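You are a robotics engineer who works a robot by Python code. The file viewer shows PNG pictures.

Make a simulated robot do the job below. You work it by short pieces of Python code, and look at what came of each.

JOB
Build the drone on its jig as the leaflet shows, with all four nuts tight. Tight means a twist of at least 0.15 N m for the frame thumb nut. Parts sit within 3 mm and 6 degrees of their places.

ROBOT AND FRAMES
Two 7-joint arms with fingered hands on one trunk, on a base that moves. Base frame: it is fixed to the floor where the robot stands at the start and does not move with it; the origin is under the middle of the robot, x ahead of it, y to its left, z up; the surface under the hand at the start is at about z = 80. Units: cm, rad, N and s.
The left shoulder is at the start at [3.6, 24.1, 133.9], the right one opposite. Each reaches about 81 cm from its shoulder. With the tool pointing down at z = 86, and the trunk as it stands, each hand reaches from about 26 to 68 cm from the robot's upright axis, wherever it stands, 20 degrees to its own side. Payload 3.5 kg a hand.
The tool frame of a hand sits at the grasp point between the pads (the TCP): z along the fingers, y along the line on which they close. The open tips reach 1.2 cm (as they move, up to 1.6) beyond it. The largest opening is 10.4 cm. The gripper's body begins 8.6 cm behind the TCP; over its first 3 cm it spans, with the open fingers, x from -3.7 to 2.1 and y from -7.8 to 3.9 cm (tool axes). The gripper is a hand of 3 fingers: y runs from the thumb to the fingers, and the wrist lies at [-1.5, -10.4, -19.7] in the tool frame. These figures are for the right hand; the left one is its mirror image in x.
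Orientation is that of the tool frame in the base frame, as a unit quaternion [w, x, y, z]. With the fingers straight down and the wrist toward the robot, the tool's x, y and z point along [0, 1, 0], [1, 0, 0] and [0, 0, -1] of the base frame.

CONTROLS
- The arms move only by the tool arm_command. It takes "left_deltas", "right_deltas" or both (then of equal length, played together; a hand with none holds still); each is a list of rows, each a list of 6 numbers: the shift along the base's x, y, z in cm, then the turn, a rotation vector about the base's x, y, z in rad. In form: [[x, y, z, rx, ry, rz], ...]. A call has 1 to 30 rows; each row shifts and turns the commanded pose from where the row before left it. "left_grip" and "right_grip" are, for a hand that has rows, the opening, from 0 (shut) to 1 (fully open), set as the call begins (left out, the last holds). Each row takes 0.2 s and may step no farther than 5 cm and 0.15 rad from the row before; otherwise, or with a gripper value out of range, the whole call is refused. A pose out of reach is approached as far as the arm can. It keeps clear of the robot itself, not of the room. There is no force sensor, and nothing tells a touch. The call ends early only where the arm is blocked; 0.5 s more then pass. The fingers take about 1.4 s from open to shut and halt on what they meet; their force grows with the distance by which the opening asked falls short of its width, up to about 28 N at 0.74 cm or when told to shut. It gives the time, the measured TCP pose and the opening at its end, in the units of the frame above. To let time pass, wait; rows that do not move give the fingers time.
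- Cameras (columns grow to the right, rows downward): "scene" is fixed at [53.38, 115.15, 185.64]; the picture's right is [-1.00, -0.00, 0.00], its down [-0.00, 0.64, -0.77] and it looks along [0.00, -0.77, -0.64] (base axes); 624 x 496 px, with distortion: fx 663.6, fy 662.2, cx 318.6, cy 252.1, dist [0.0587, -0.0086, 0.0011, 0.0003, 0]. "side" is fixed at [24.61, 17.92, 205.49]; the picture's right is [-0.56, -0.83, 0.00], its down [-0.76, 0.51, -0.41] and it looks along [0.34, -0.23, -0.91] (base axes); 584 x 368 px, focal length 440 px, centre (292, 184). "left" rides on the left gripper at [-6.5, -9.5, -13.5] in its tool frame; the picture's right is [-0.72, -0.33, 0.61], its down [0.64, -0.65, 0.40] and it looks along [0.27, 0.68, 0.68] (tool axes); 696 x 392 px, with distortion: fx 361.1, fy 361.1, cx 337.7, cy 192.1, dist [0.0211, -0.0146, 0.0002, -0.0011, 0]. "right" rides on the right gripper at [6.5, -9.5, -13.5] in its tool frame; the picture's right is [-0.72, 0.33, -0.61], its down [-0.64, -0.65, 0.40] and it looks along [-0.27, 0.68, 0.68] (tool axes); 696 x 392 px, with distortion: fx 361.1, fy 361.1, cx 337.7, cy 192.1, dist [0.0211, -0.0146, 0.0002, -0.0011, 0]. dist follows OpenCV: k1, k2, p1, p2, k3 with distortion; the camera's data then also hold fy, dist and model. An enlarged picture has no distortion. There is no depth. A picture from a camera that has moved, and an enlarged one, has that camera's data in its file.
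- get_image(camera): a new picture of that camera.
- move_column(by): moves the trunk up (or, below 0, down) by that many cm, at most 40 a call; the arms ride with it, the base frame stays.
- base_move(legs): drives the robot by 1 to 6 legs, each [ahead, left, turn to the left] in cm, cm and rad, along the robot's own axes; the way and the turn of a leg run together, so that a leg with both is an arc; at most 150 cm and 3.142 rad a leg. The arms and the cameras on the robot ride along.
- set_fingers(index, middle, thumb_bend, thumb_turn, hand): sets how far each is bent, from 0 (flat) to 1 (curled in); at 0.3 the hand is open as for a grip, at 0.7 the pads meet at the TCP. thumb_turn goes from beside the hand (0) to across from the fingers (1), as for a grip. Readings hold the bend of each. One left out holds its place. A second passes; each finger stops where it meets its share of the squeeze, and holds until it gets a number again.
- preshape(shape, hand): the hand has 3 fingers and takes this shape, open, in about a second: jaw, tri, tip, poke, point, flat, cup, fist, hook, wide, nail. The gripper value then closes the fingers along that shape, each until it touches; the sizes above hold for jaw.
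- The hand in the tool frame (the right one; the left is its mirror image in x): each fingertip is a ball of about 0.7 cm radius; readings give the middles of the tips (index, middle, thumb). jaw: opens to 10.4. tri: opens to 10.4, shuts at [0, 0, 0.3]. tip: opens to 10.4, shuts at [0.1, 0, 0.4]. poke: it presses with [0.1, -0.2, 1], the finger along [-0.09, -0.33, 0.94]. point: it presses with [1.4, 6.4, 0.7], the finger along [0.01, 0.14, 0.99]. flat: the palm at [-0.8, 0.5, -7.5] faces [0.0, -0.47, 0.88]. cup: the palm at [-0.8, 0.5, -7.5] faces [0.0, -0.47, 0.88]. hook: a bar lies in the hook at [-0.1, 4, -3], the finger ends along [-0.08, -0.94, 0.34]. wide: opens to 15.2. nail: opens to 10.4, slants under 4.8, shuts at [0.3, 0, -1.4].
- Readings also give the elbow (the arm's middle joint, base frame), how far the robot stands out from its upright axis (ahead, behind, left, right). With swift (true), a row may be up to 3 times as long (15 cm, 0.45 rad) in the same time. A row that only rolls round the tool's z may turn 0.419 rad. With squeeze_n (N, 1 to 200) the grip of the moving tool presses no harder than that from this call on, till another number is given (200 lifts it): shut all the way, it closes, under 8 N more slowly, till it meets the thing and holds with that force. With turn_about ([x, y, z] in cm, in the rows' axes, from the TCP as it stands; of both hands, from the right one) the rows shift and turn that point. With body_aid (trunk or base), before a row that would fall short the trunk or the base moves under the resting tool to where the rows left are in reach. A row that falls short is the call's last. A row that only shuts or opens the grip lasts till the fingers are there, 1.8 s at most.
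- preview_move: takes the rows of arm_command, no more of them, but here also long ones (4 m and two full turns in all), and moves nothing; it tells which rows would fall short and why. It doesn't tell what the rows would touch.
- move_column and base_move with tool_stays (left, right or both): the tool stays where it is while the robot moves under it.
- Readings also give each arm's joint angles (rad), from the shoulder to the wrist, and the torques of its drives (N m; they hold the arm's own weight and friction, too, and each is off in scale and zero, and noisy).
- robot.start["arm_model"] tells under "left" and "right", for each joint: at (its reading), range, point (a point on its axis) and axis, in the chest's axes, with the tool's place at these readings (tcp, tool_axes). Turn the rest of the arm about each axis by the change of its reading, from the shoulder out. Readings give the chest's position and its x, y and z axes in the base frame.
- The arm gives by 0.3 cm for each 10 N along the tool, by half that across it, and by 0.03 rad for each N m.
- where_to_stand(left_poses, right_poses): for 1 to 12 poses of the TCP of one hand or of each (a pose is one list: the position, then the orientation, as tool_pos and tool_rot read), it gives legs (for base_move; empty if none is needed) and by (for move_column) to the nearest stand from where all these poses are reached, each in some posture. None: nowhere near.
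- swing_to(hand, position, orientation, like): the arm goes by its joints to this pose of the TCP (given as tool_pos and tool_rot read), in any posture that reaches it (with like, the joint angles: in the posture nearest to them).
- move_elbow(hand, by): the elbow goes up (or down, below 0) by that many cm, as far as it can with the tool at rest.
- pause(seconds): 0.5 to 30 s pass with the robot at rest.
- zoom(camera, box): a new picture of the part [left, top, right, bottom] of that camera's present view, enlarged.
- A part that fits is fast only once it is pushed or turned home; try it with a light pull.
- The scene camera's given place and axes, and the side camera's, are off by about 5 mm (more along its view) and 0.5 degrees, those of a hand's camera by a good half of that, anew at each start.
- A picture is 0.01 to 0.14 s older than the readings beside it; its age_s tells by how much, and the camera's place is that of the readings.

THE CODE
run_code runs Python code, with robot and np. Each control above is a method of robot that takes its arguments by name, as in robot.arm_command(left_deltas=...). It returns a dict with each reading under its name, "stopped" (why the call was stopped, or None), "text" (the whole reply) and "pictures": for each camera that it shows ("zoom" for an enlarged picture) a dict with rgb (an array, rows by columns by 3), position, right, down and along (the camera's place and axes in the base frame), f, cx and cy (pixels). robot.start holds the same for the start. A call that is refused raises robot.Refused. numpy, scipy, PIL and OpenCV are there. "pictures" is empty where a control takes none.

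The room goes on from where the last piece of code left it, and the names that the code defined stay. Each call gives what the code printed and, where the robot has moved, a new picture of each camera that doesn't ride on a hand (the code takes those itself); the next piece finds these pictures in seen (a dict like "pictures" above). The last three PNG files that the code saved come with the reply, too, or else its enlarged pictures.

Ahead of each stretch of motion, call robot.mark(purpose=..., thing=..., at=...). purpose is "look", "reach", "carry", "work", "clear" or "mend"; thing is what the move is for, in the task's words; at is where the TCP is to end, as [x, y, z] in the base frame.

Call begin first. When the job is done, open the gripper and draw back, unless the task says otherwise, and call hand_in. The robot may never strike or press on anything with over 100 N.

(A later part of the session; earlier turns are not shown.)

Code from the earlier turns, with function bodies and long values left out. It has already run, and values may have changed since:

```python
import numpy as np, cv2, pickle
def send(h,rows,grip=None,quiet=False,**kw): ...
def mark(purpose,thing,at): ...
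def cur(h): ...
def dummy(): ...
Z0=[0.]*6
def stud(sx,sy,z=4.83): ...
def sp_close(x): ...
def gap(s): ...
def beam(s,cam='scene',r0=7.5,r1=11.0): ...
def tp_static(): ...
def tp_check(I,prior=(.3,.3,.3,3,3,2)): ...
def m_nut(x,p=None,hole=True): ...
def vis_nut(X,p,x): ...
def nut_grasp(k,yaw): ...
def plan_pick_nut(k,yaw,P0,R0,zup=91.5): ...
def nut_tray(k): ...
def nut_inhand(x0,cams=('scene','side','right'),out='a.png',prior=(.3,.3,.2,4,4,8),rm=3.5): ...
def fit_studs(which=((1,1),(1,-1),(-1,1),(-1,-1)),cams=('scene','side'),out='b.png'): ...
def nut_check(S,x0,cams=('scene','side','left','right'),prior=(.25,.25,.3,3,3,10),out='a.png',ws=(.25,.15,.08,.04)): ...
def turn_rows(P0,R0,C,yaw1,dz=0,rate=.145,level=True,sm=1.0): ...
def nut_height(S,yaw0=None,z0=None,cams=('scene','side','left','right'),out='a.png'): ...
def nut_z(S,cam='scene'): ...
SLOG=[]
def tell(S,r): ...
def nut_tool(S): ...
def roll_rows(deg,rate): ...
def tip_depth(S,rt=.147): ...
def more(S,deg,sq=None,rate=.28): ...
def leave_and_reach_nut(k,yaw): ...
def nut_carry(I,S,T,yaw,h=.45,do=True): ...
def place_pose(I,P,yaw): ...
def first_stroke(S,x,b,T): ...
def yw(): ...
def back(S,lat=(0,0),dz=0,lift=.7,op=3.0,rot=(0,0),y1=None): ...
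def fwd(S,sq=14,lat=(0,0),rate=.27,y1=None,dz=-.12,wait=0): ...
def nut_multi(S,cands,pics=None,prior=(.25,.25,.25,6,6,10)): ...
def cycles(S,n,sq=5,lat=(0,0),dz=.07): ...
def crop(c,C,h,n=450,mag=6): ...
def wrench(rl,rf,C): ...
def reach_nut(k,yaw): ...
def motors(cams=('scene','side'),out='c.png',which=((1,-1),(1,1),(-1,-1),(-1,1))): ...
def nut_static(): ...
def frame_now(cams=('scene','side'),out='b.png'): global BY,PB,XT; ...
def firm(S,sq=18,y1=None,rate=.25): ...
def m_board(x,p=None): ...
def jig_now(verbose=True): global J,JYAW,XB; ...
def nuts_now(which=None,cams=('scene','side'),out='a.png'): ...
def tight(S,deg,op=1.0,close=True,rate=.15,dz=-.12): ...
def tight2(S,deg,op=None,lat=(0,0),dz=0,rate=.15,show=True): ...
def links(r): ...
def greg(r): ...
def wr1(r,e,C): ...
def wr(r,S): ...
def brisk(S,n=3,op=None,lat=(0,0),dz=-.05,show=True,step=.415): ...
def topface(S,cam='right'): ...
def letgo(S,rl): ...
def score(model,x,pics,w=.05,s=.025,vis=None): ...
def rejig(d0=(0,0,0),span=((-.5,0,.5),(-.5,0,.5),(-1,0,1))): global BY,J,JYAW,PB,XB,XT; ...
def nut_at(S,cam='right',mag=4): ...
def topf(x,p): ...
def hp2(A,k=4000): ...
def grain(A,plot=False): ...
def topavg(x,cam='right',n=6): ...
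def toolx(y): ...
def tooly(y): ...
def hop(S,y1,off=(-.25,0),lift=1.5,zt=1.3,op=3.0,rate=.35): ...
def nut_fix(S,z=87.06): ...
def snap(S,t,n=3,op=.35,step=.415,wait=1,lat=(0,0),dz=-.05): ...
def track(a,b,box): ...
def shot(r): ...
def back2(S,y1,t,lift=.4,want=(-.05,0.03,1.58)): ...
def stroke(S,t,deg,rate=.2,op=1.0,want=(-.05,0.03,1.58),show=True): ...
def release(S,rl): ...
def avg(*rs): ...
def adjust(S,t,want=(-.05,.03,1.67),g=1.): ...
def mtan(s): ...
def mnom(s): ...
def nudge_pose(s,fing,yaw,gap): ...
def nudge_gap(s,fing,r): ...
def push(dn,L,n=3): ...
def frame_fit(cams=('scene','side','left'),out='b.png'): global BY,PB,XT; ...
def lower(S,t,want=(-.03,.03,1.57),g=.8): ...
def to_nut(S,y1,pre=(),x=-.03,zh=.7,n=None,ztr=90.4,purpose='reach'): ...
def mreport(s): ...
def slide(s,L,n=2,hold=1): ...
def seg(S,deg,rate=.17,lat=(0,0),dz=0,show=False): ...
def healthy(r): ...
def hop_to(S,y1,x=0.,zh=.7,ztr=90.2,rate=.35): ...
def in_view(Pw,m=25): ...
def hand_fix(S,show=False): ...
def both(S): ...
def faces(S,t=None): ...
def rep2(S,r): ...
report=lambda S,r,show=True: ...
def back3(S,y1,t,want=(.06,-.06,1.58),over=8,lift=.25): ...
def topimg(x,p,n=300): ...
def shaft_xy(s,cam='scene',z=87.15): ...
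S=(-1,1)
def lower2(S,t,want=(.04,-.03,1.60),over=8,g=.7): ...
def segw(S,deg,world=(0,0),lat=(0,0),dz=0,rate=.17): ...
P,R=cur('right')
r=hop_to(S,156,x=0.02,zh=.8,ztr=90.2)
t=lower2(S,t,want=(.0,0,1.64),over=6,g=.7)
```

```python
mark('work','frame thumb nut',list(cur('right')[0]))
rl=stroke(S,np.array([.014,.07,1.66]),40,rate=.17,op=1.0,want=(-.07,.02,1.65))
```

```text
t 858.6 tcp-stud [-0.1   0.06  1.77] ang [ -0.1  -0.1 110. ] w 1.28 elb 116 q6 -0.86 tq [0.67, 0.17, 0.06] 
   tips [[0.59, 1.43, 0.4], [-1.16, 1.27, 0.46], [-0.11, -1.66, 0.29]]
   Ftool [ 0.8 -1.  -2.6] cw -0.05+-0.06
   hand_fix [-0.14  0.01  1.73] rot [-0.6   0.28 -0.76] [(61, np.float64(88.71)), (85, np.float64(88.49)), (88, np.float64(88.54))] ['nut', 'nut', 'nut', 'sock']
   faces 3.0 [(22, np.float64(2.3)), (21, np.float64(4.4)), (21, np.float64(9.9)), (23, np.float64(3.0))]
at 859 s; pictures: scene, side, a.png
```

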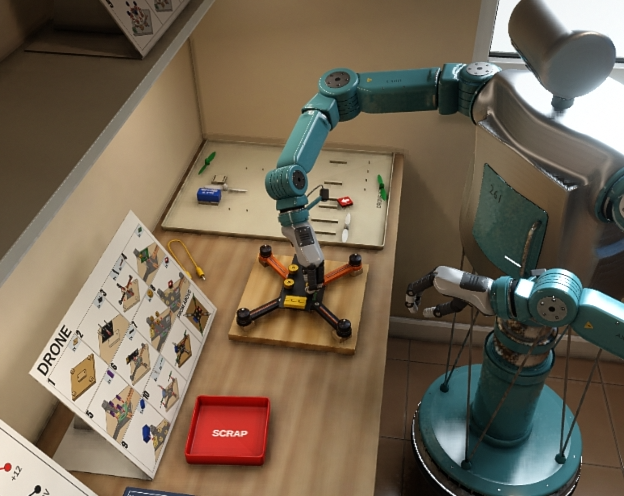

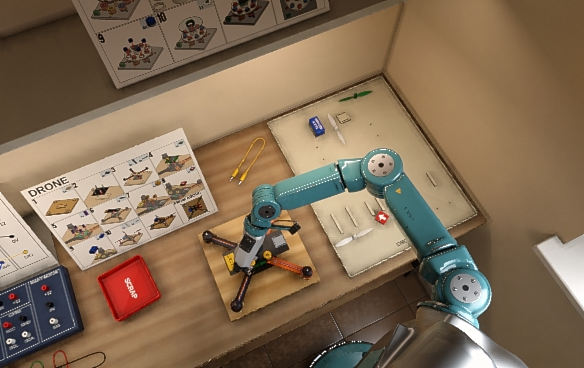

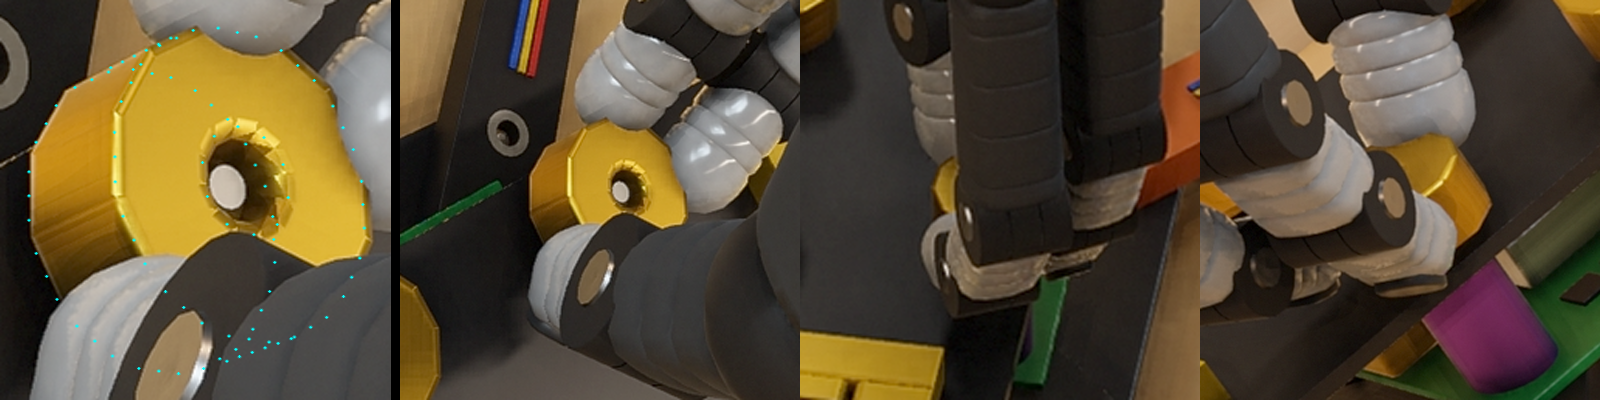

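```python
rl=segw(S,20,world=(0,-.04),dz=-.03)
```

```text
t 860.0 tcp-stud [-0.21  0.04  1.6 ] ang [ 0. -0. 90.] w 1.32 elb 118 q6 -0.61 tq [0.06, 0.04, 0.11] 
   tips [[0.62, 1.32, 0.45], [-1.16, 1.27, 0.46], [-0.13, -1.54, 0.25]]
   Ftool [ 0.7 -1.9  1.4] cw 0.06+-0.07
   hand_fix [-0.22  0.07  1.77] rot [-0.19 -0.02 -1.2 ] [(61, np.float64(88.34)), (57, np.float64(88.28)), (58, np.float64(88.31))] ['nut', 'nut', 'nut', 'sock']
   faces 13.7 [(19, np.float64(2.2)), (18, np.float64(9.3)), (20, np.float64(13.7)), (18, np.float64(8.4))]
at 860 s; pictures: scene, side, a.png
```

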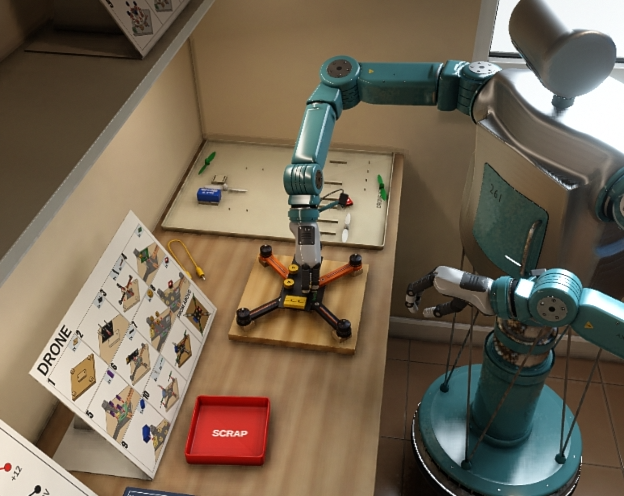

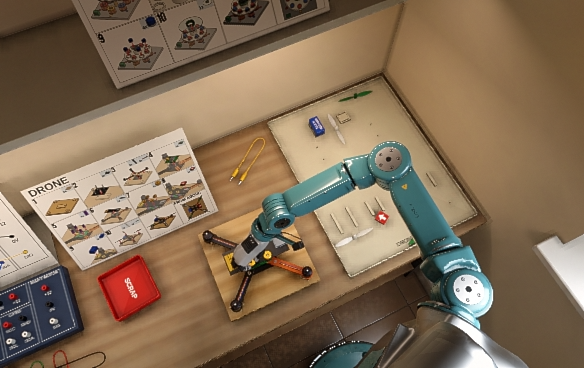

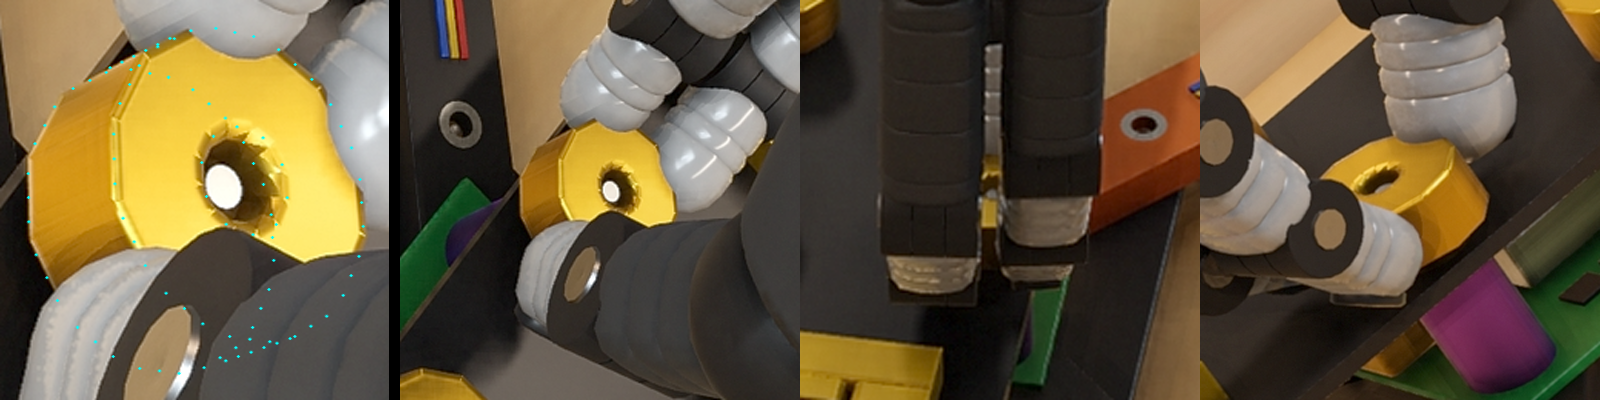

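```python
rl=segw(S,28,world=(0,-.05),lat=(-.1,.03),dz=-.02)
```

```text
t 861.2 tcp-stud [-0.02  0.04  1.49] ang [-0.   0.1 61.8] w 1.36 elb 118 q6 -0.68 tq [-0.57, -0.03, 0.01] 
   tips [[0.64, 1.44, 0.38], [-1.06, 1.23, 0.37], [0.02, -1.59, 0.3]]
   Ftool [-2.9  0.1 -0.1] cw 0.09+-0.06
   hand_fix [-0.18  0.08  1.83] rot [ 0.45  0.43 -1.11] [(56, np.float64(88.13)), (57, np.float64(88.16)), (49, np.float64(88.27))] ['nut', 'nut', 'sock']
   faces 15.9 [(15, np.float64(23.3)), (16, np.float64(11.4)), (21, np.float64(15.7)), (21, np.float64(15.9))]
at 861 s; pictures: scene, side, a.png
```

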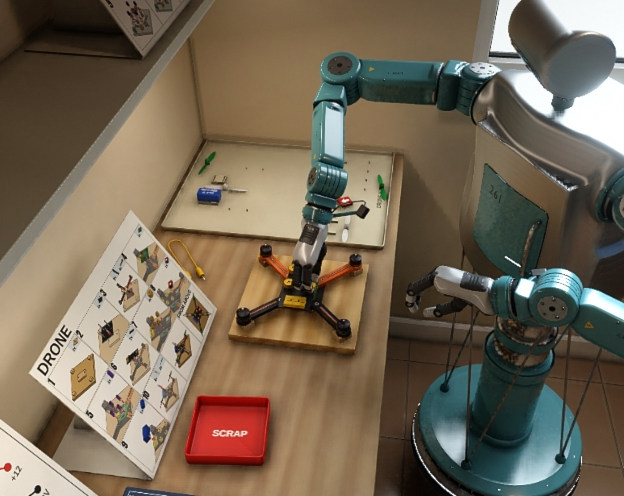

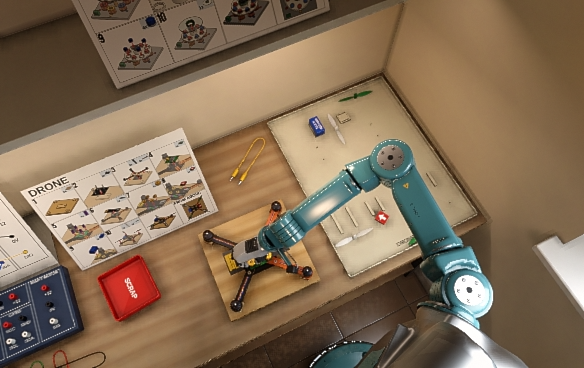

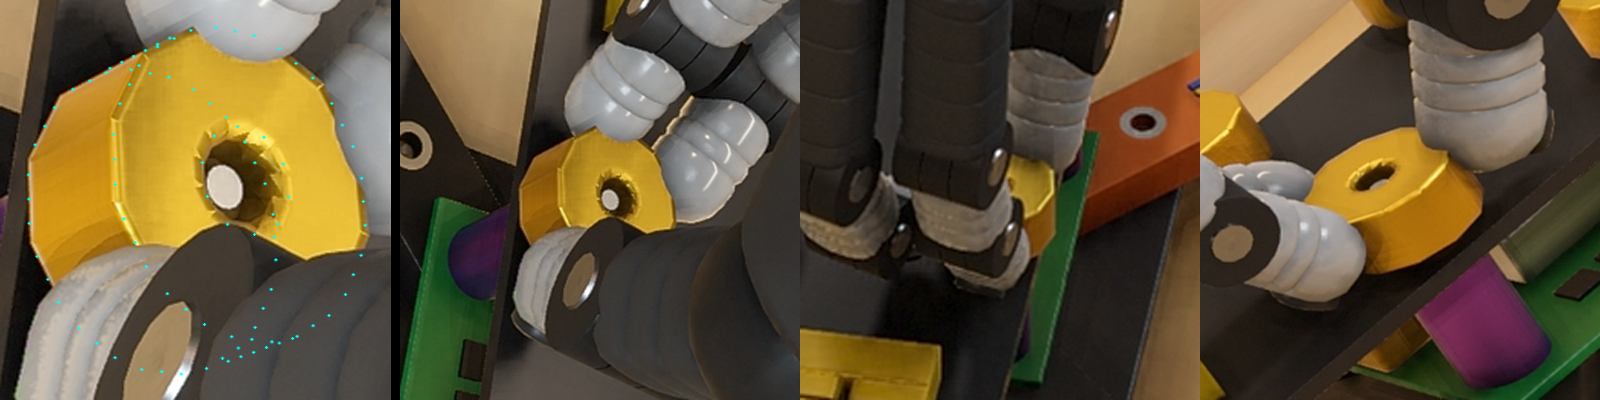

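```python
rl=segw(S,22,world=(0,-.04),lat=(-.08,0),dz=0)
```

```text
t 862.4 tcp-stud [0.   0.11 1.56] ang [ 0.3  0.3 39.9] w 1.36 elb 117 q6 -0.99 tq [-0.92, -0.55, 0.02] 
   tips [[0.64, 1.44, 0.38], [-1.06, 1.23, 0.37], [0.02, -1.59, 0.3]]
   Ftool [-3.7  1.4 -0.4] cw 0.12+-0.06
   hand_fix [-0.16  0.01  1.78] rot [ 0.07 -0.14 -0.83] [(64, np.float64(88.31)), (70, np.float64(88.28)), (73, np.float64(88.28))] ['nut', 'nut', 'nut', 'sock']
   faces 26.1 [(22, np.float64(26.1)), (21, np.float64(26.6)), (17, np.float64(25.2)), (22, np.float64(26.1))]
at 862 s; pictures: scene, side, a.png
```

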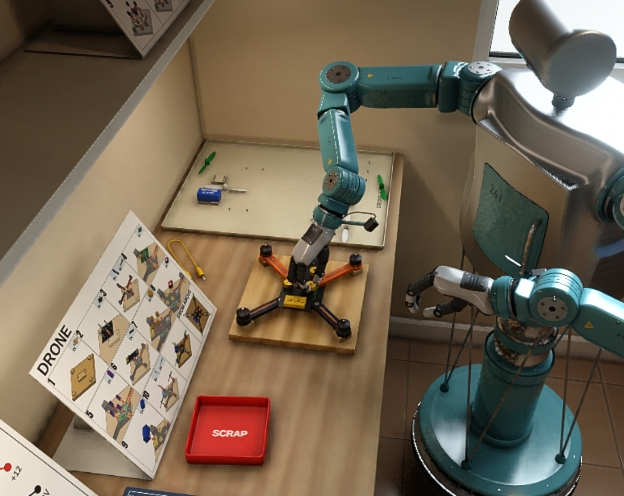

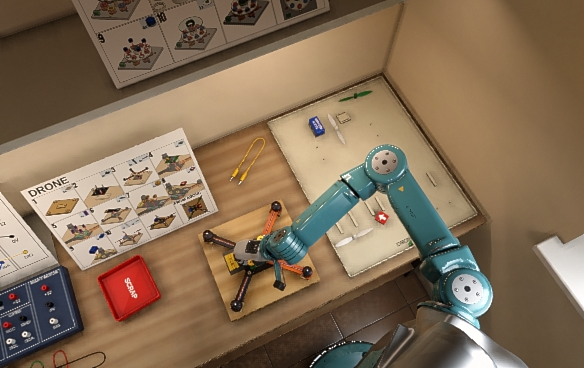

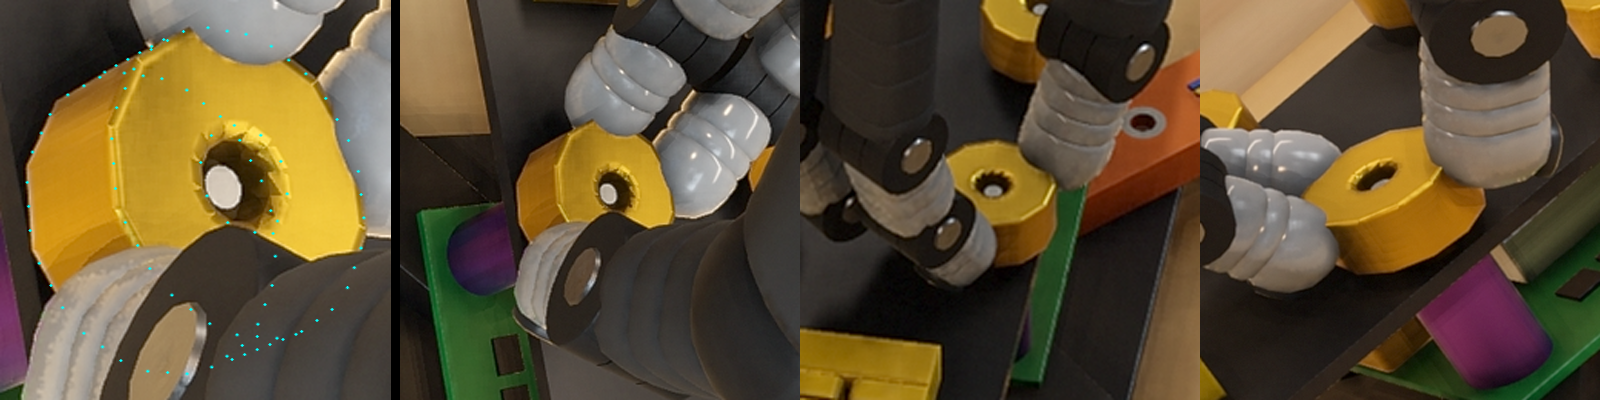

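```python
rl=segw(S,20,world=(0,-.03),lat=(.05,0),dz=0)
```

```text
t 863.6 tcp-stud [-0.01  0.09  1.56] ang [ 0.4  0.3 20.1] w 1.35 elb 116 q6 -1.29 tq [-0.6, -0.9, 0.09] 
   tips [[0.68, 1.3, 0.34], [-1.06, 1.23, 0.37], [-0.05, -1.63, 0.35]]
   Ftool [-3.5  0.1 -1.2] cw 0.21+-0.06
   hand_fix [-0.16  0.01  1.73] rot [ 0.02 -0.19 -1.11] [(112, np.float64(88.33)), (130, np.float64(88.33)), (130, np.float64(88.33))] ['nut', 'nut', 'nut', 'nut', 'sock']
   faces 12.1 [(17, np.float64(11.7)), (19, np.float64(12.1)), (19, np.float64(13.2)), (18, np.float64(13.5))]
at 864 s; pictures: scene, side, a.png
```

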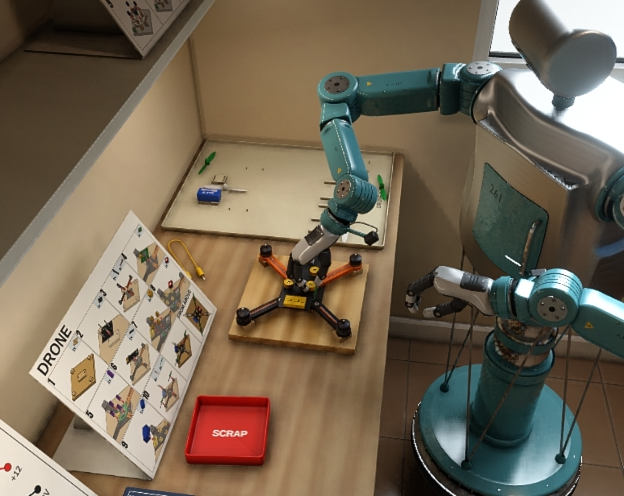

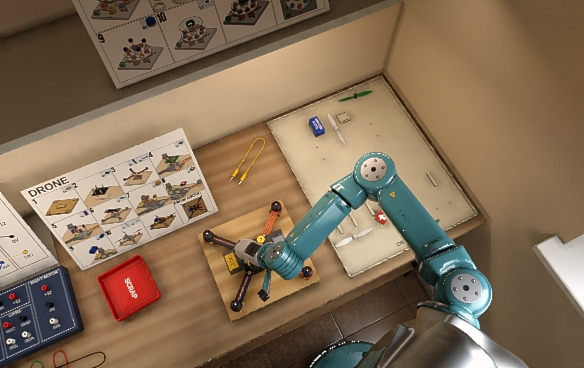

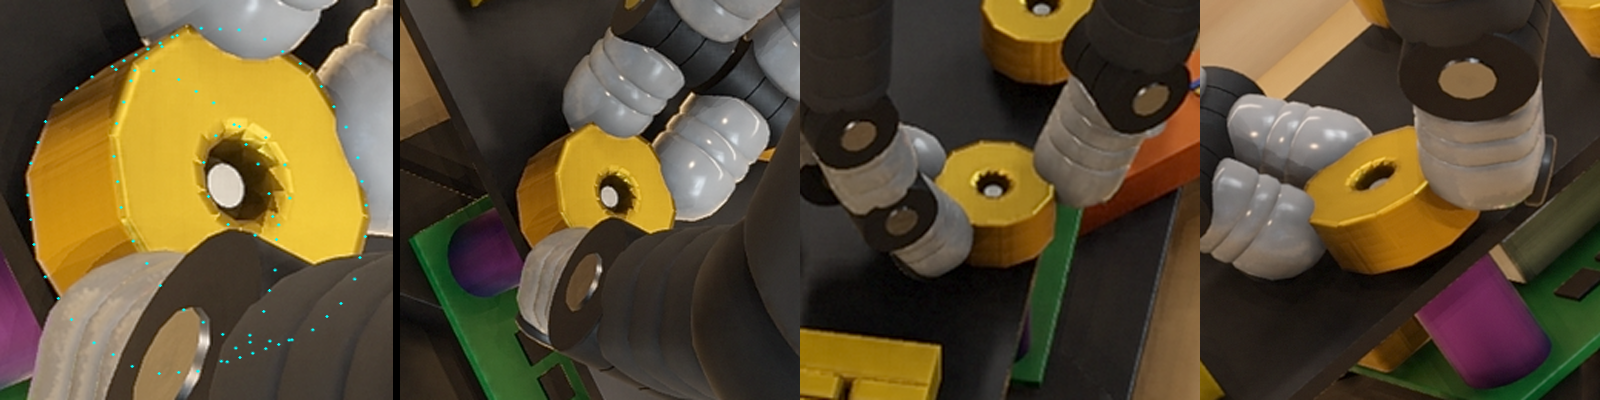

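```python
def seg_op(S,deg,op,world=(0,0),lat=(0,0),dz=0,rate=.15):
    rows=roll_rows(-deg,rate); P,R=cur('right'); l=R@np.r_[lat,0]+np.r_[world,0]
    for r_ in rows: r_[0]=float(l[0]/len(rows)); r_[1]=float(l[1]/len(rows)); r_[2]=float(dz/len(rows))
    r=send('right',[[0,0,0.001,0,0,0]]*2+rows,quiet=True,grip=op/10.4,squeeze_n=200); SLOG.append(('shut',S,r)); rep2(S,r); return r
rl=seg_op(S,15,.62,world=(0,-.03))
```

```text
t 865.1 tcp-stud [ 0.08 -0.09  1.52] ang [ 0.2 -0.1  4.9] w 1.09 elb 115 q6 -1.49 tq [-0.82, -0.01, 0.1] 
   tips [[0.75, 1.42, 0.43], [-1.06, 0.9, 0.29], [-0.16, -1.51, 0.42]]
   Ftool [ 0.6  0.5 -0.8] cw -0.01+-0.06
   hand_fix [0.07 0.02 1.72] rot [-0.06 -0.24 -1.17] [(165, np.float64(88.3)), (166, np.float64(88.3)), (116, np.float64(88.41))] ['nut', 'nut', 'nut', 'nut', 'sock', 'sock']
   faces 9.8 [(19, np.float64(6.6)), (19, np.float64(7.3)), (19, np.float64(9.8)), (19, np.float64(5.3))]
at 865 s; pictures: scene, side, a.png
```

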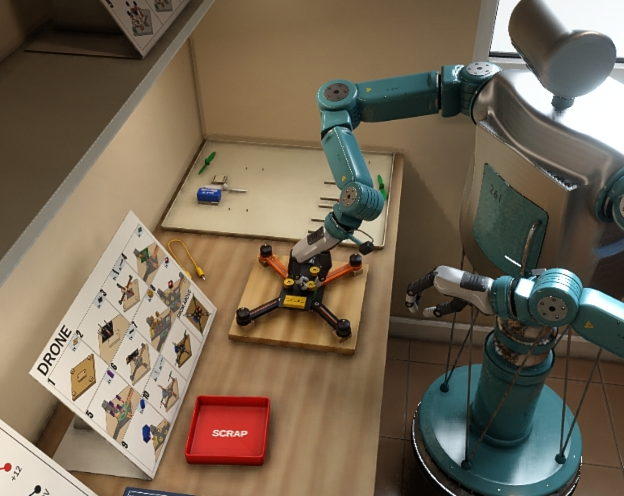

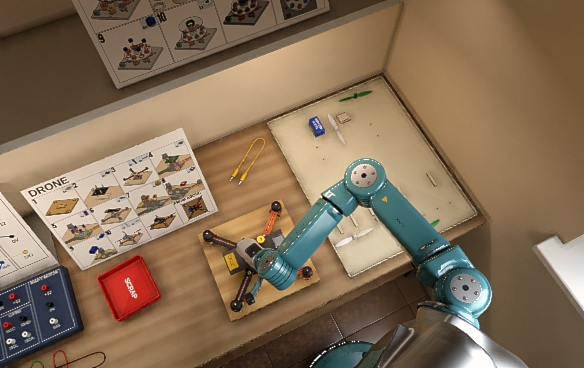

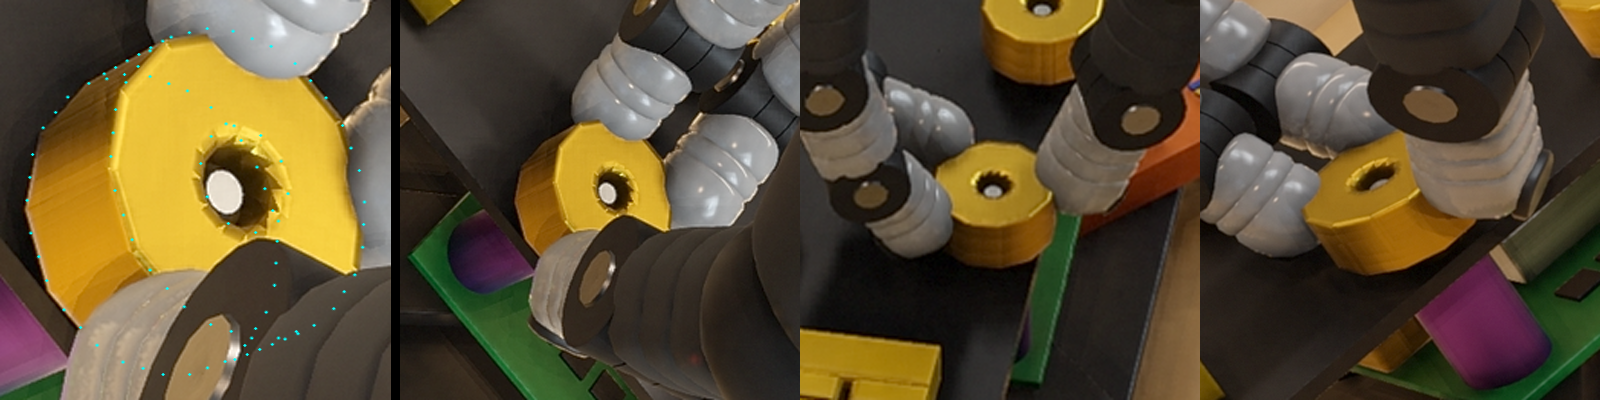

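```python
rl=segw(S,16,world=(0,-.03),dz=.03,rate=.15)
```

```text
t 866.1 tcp-stud [ 0.13 -0.03  1.7 ] ang [  0.2   0.2 -10.7] w 1.06 elb 115 q6 -1.67 tq [-0.88, -0.31, 0.25] 
   tips [[0.69, 1.33, 0.32], [-1.07, 0.98, 0.31], [-0.16, -1.57, 0.31]]
   Ftool [1.1 2.3 0.5] cw 0.18+-0.06
   hand_fix [ 0.08 -0.01  1.79] rot [-0.39 -0.79 -0.93] [(94, np.float64(88.42)), (133, np.float64(88.41)), (119, np.float64(88.56))] ['nut', 'nut', 'nut', 'nut', 'sock', 'sock']
   faces 29.6 [(18, np.float64(29.0)), (19, np.float64(29.6)), (19, np.float64(23.5)), (18, np.float64(28.4))]
at 866 s; pictures: scene, side, a.png
```

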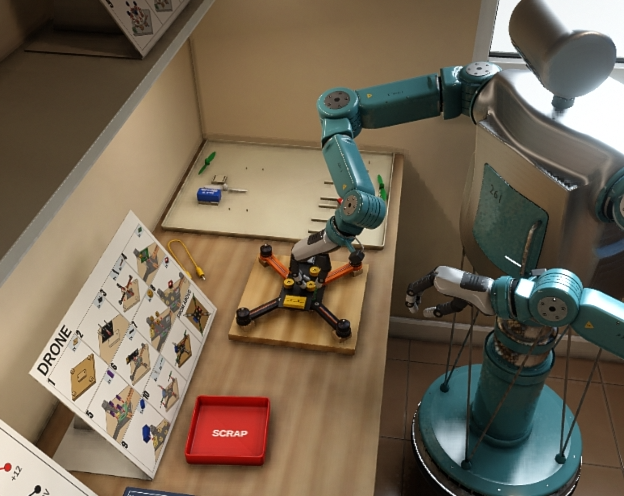

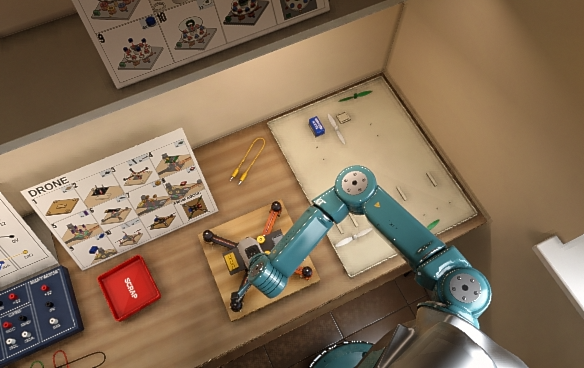

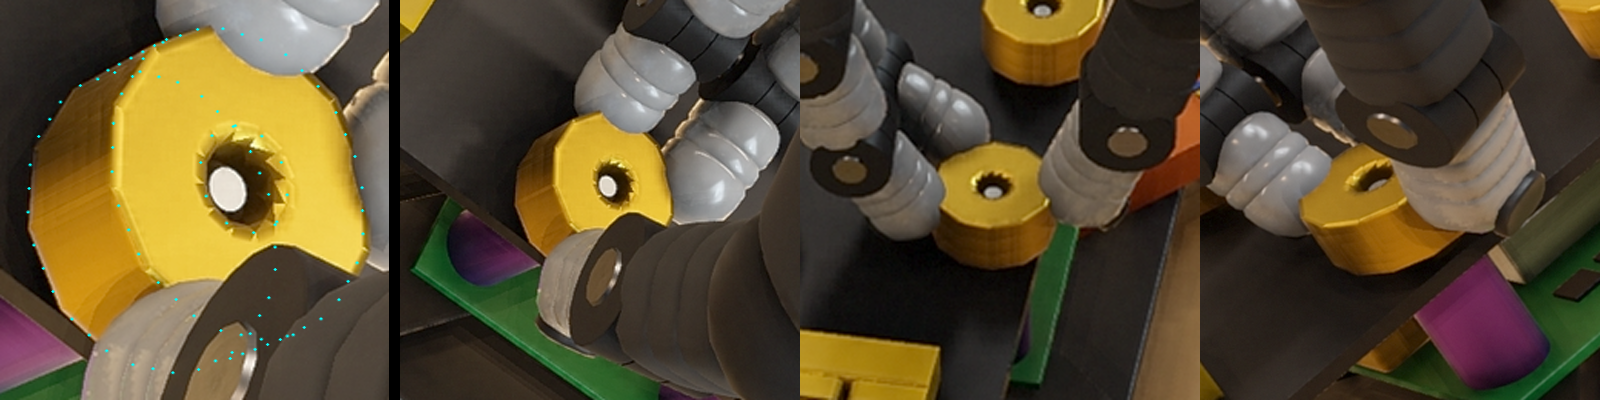

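```python
rl=segw(S,14,world=(-.03,-.03),dz=-.02,rate=.15)
```

```text
t 867.1 tcp-stud [ 0.23 -0.03  1.57] ang [  0.    0.1 -25.1] w 1.11 elb 113 q6 -1.81 tq [-0.81, -1.01, 0.13] 
   tips [[0.69, 1.33, 0.32], [-1.07, 0.98, 0.31], [0.45, -1.66, 0.32]]
   Ftool [-1.2  3.1 -0.8] cw 0.09+-0.06
   hand_fix [ 0.08 -0.22  1.54] rot [ 0.38  0.14 -1.26] [(128, np.float64(88.36)), (141, np.float64(88.53)), (136, np.float64(88.58))] ['nut', 'nut', 'nut', 'nut', 'sock', 'sock']
   faces 17.7 [(14, np.float64(20.2)), (25, np.float64(17.2)), (16, np.float64(17.0)), (25, np.float64(17.7))]
at 867 s; pictures: scene, side, a.png
```

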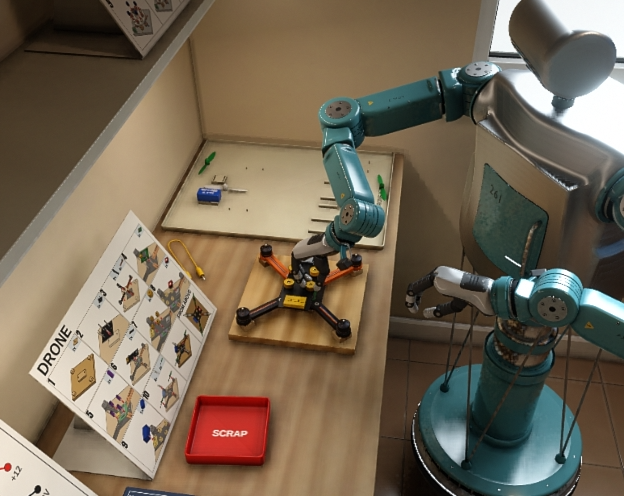

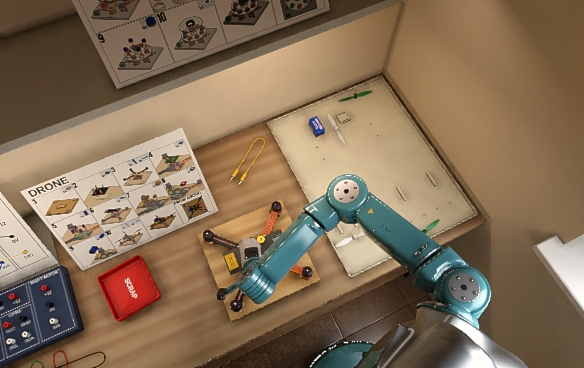

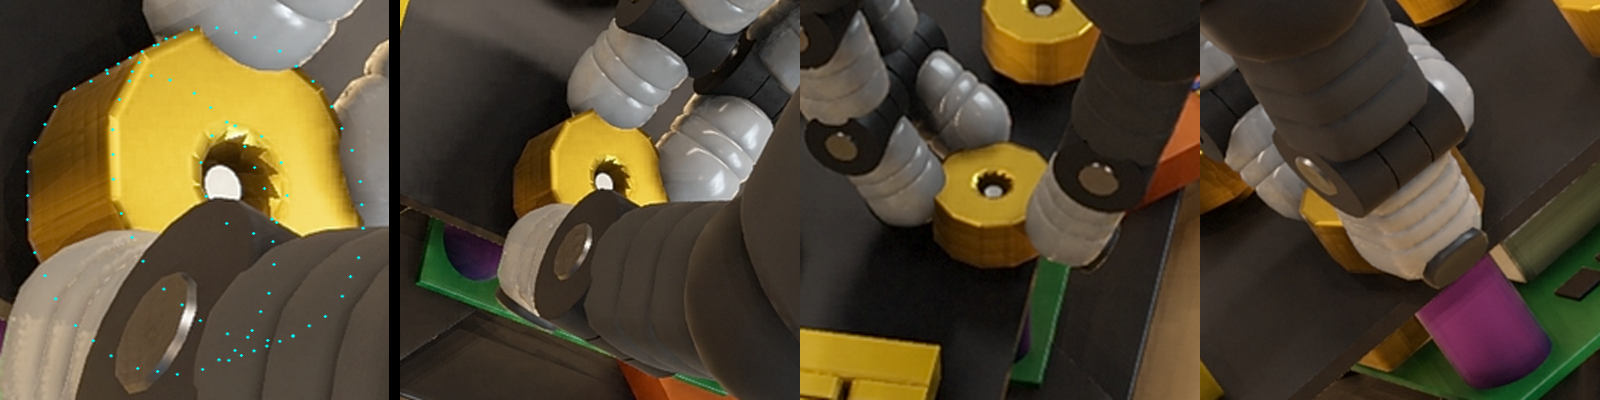

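```python
mark('reach','frame thumb nut',list(cur('right')[0]))
r=send('right',[Z0],grip=3.0/10.4,quiet=True); SLOG.append(('open',S,r)); wrench(rl,r,np.r_[stud(*S)[:2],88.3]); print(r['right_width'])
frame_fit(('scene','side'),out=None); t=both(S); print(t); dummy()
```

```text
dtau [ 0.39  1.46 -0.27 -0.93 -0.36 -0.7   0.11] F [ 2.1 -2.2  0.6] twist cw 0.140 +- 0.074 res [-0.4 -0.4 -0.   0.1 -0.3 -0.2  0. ]
2.94
[(69, array([ 57.22,   7.68, -10.23])), (69, array([ 57.22,   7.67, -10.23])), (67, array([57.25,  7.68, -9.8 ]))]
plate vs jig [-0.03  0.01  0.02  0.    0.   -0.79]
(-1, 1) right xyz [55.31 10.44 87.01] faces world 20.4 [(37, np.float64(20.4)), (36, np.float64(19.3)), (36, np.float64(19.5))]
   in tool [ 0.21 -0.15  1.63]  by stud [ 0.19 -0.15  1.63]
   hand_fix [ 0.15 -0.09  1.77] rot [-0.46 -0.25  0.06] [(174, np.float64(88.31)), (175, np.float64(88.31)), (176, np.float64(88.31))] ['nut', 'nut', 'nut', 'nut', 'sock', 'sock']
[ 0.177 -0.122  1.701]
at 869 s; pictures: scene, side, z.png
```

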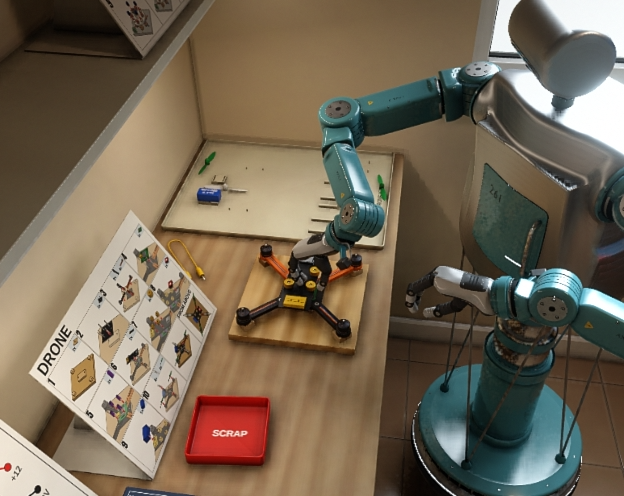

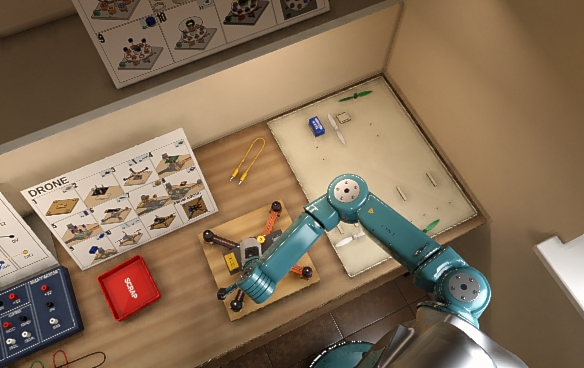

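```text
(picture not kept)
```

```python
P,R=cur('right'); l=np.array([-.02,.3,0]); tt=np.r_[(R.T@l)[:2],1.70]
t=back3(S,52,tt,want=(0,0,1.68),over=7); print(t); dummy()
```

```text
t 870.8 tcp-stud [-0.03 -0.01  1.59] ang [-0.1  0.1 51.9] w 2.91 elb 118 q6 -0.82 tq [-0.29, 0.28, 0.09] 
   Ftool [-0.1 -0.6 -1. ] cw 0.05+-0.06
(-1, 1) right xyz [55.16 10.31 87.12] faces world 18.4 [(30, np.float64(18.3)), (31, np.float64(18.4)), (32, np.float64(18.4))]
   in tool [-0.04 -0.13  1.62]  by stud [-0.02  0.03  1.62]
   hand_fix [-0.05 -0.09  1.7 ] rot [-0.62 -0.2  -0.23] [(72, np.float64(88.39)), (71, np.float64(88.48)), (71, np.float64(88.45))] ['nut', 'nut', 'sock']
[-0.045 -0.107  1.659]
at 871 s; pictures: scene, side, z.png
```

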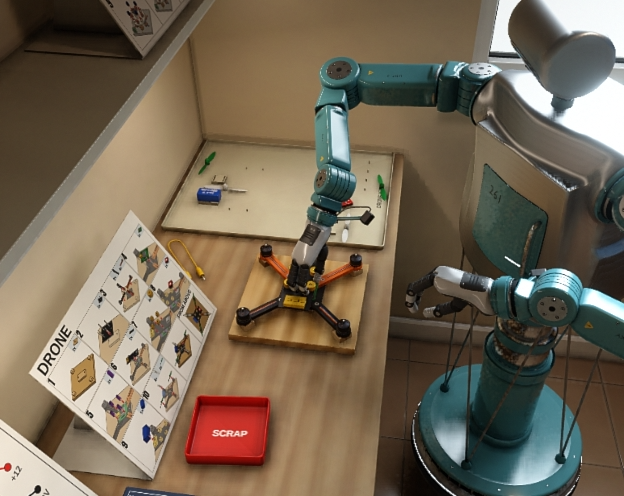

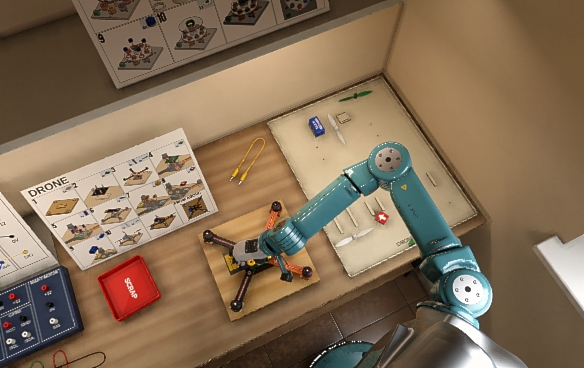

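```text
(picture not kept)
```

```python
def grip_turn(S,t,deg,op=.62,want=(.03,-.06,1.63)):
    P,R=cur('right'); l=R@np.r_[t[0]-want[0],t[1]-want[1],0]; l=np.clip(l,-.3,.3)
    mark('work','frame thumb nut',list(P))
    r=send('right',[[float(l[0]),float(l[1]),float(np.clip(want[2]-t[2],-.3,.3)),0,0,0]],quiet=True)
    r=send('right',[Z0],grip=op/10.4,squeeze_n=200,quiet=True); SLOG.append(('shut',S,r)); tell(S,r); print('   tips',r['right_fingertips']); wr(r,S)
    if abs(r['right_fingertips'][2][0])>.45 or r['right_fingertips'][2][1]>-1.1: rep2(S,r); return r
    return seg(S,deg,.15)
rl=grip_turn(S,np.array([-.045,-.11,1.64]),16)
```

```text
t 872.4 tcp-stud [-0.23 -0.07  1.4 ] ang [ 0.1  0.2 51.8] w 1.54 elb 117 q6 -0.82 tq [-0.59, 0.81, 0.09] 
   tips [[0.53, 1.55, 0.42], [-1.12, 1.14, 0.05], [-0.08, -1.39, 0.21]]
   Ftool [ 0.4  2.3 -1.7] cw -0.03+-0.06
t 873.6 tcp-stud [-0.1  -0.23  1.46] ang [-0.1  0.1 35.7] w 1.29 elb 116 q6 -1.07 tq [-1.05, 1.04, 0.29] 
   tips [[1.37, 1.08, 0.26], [-1.13, 0.95, 0.02], [-0.29, -1.18, 0.04]]
   Ftool [ 3.1  3.3 -2.6] cw 0.06+-0.06
   hand_fix [0.12 0.28 1.6 ] rot [-0.15 -0.09 -0.05] [(126, np.float64(88.36)), (125, np.float64(88.37)), (121, np.float64(88.36))] ['nut', 'nut', 'nut', 'nut', 'sock']
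   faces 19.4 [(23, np.float64(19.4)), (21, np.float64(17.9)), (23, np.float64(18.5)), (23, np.float64(18.8))]
at 874 s; pictures: scene, side, a.png
```

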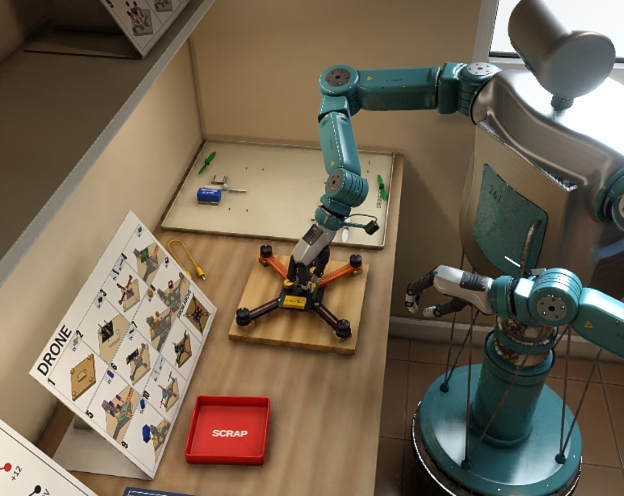

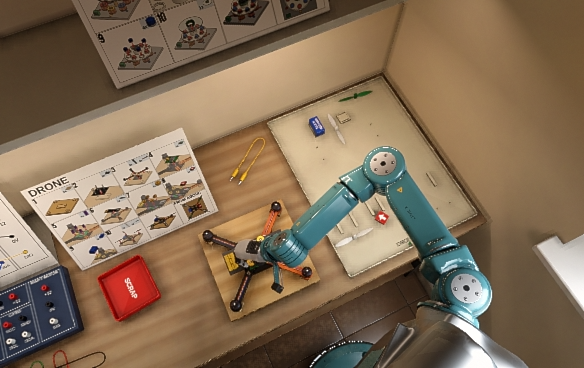

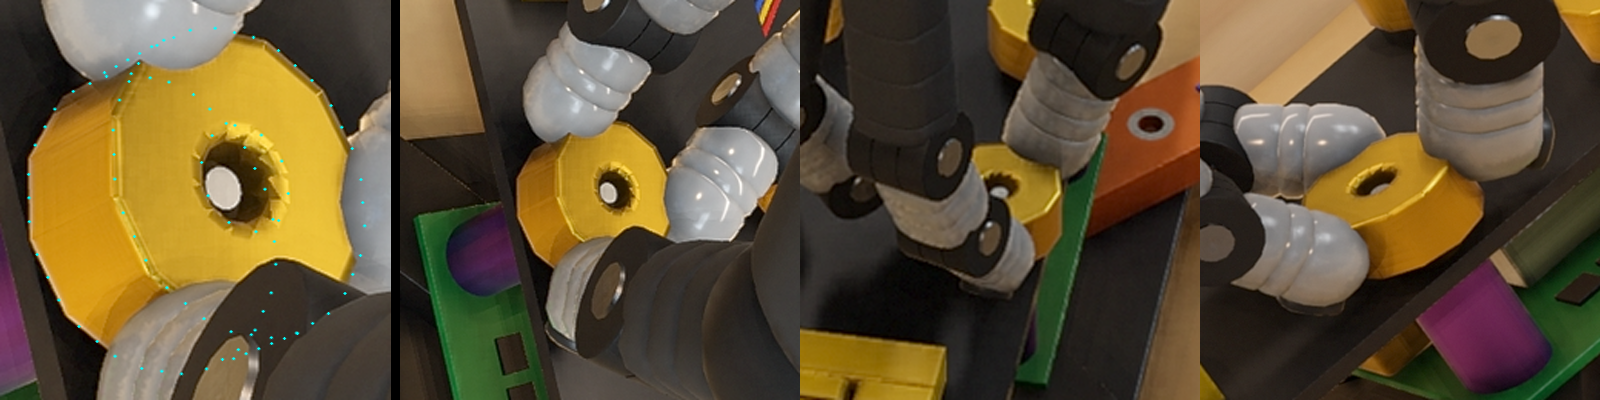

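```python
rl=segw(S,13,world=(0,-.02),rate=.15)
```

```text
t 874.8 tcp-stud [ 0.02 -0.15  1.58] ang [-0.  -0.1 23. ] w 1.39 elb 116 q6 -1.25 tq [-1.16, 0.72, 0.3] 
   tips [[0.35, 1.64, 0.38], [-1.1, 0.85, 0.15], [0.31, -1.46, 0.26]]
   Ftool [ 3.3  3.1 -0.7] cw 0.08+-0.06
   hand_fix [0.23 0.11 1.64] rot [-0.28  0.23 -0.22] [(122, np.float64(88.45)), (132, np.float64(88.44)), (131, np.float64(88.44))] ['nut', 'nut', 'nut', 'nut', 'sock']
   faces 10.2 [(20, np.float64(8.6)), (23, np.float64(10.2)), (21, np.float64(10.4)), (20, np.float64(26.2))]
at 875 s; pictures: scene, side, a.png
```

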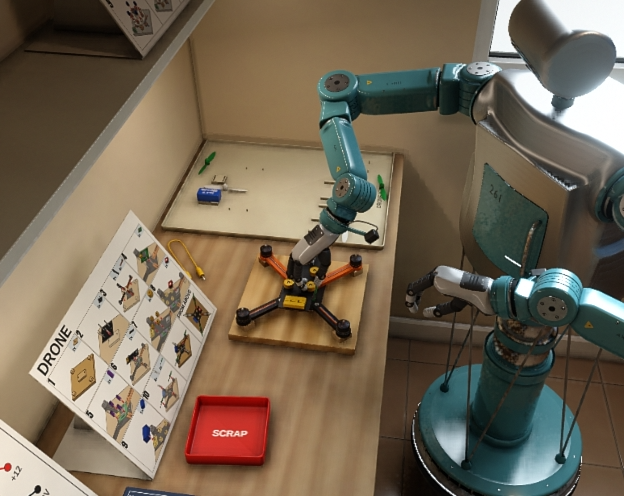

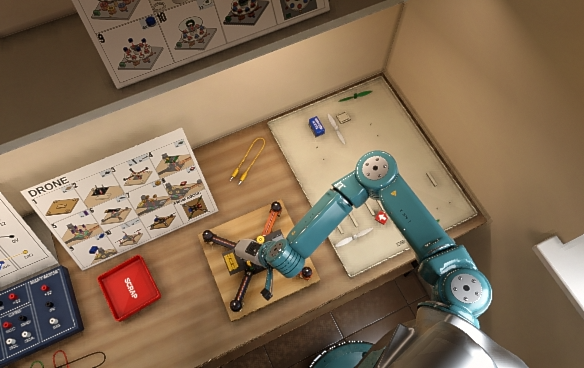

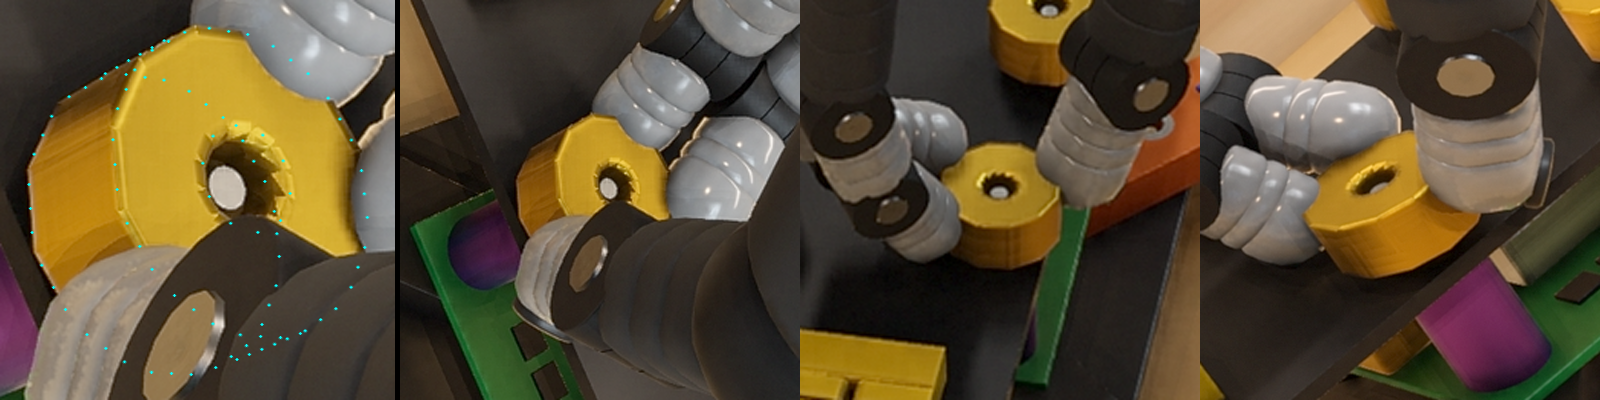

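```python
mark('clear','frame thumb nut',list(cur('right')[0]))
r=send('right',[Z0],grip=3.0/10.4,quiet=True); SLOG.append(('open',S,r)); wrench(rl,r,np.r_[stud(*S)[:2],88.3]); print(r['right_width'])
frame_fit(('scene','side'),out=None); t=both(S)
S=(1,1); r=hop_to(S,56,x=0.02,zh=.75); t=both(S); print(t); dummy()
```

```text
dtau [ 0.95 -1.37  1.67 -0.13 -0.63  0.67  0.26] F [1.6 4.5 0.4] twist cw 0.102 +- 0.073 res [-0.6 -0.3  0.3  0.3 -0.4 -0.3  0. ]
2.99
[(68, array([ 57.24,   7.77, -10.31])), (65, array([ 57.25,   7.77, -10.24])), (68, array([ 57.25,   7.77, -10.21]))]
plate vs jig [-0.01  0.11  0.02  0.    0.   -0.87]
(-1, 1) right xyz [55.25 10.4  87.05] faces world 12.4 [(33, np.float64(10.8)), (38, np.float64(12.2)), (39, np.float64(12.4))]
   in tool [ 0.1  -0.06  1.48]  by stud [0.22 0.08 1.48]
   hand_fix [0.03 0.05 1.66] rot [-0.4  -0.05 -0.19] [(119, np.float64(88.29)), (121, np.float64(88.28)), (121, np.float64(88.28))] ['nut', 'nut', 'nut', 'nut', 'sock']
t 877.9 tcp-stud [-0.12  0.17  2.35] ang [-0.2  0.3 56.1] w 3.05 elb 118 q6 -0.70 tq [-0.22, 0.5, 0.08] 
(1, 1) right xyz [60.17  9.82 86.72] faces world 5.8 [(31, np.float64(5.8)), (31, np.float64(6.1)), (21, np.float64(21.1))]
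   in tool [-0.1  -0.11  2.38]  by stud [-0.2  -0.06  2.38]
   hand_fix [-0.17 -0.05  2.5 ] rot [ 0.05 -0.7   0.19] [(99, np.float64(88.35)), (98, np.float64(88.35)), (98, np.float64(88.35))] ['nut', 'nut', 'sock']
[-0.135 -0.076  2.44 ]
at 878 s; pictures: scene, side, z.png
```

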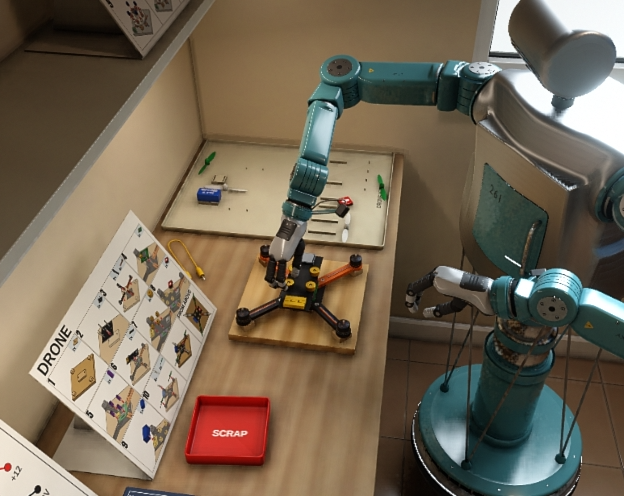

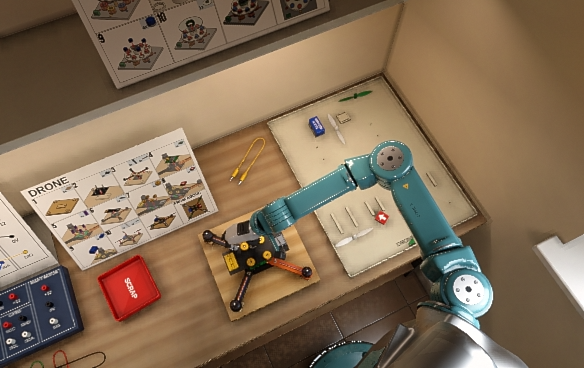

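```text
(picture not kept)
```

```python
t=lower2(S,t,want=(.0,-.05,1.66),over=8,g=.4); print(t); dummy()
```

```text
t 878.7 tcp-stud [0.02 0.11 1.61] ang [-0.1  0.4 47.8] w 3.05 elb 117 q6 -0.78 tq [-0.28, 0.31, 0.1] 
   Ftool [-0.1 -0.6 -0.8] cw 0.06+-0.06
(1, 1) right xyz [59.96  9.74 87.11] faces world 5.9 [(37, np.float64(5.9)), (36, np.float64(6.1)), (30, np.float64(19.1))]
   in tool [-0.02 -0.07  1.64]  by stud [-0.07 -0.08  1.64]
   hand_fix [-0.06 -0.02  1.75] rot [ 0.05 -0.62  0.28] [(94, np.float64(88.36)), (94, np.float64(88.36)), (94, np.float64(88.36))] ['nut', 'nut', 'sock']
[-0.038 -0.043  1.696]
at 879 s; pictures: scene, side, z.png
```

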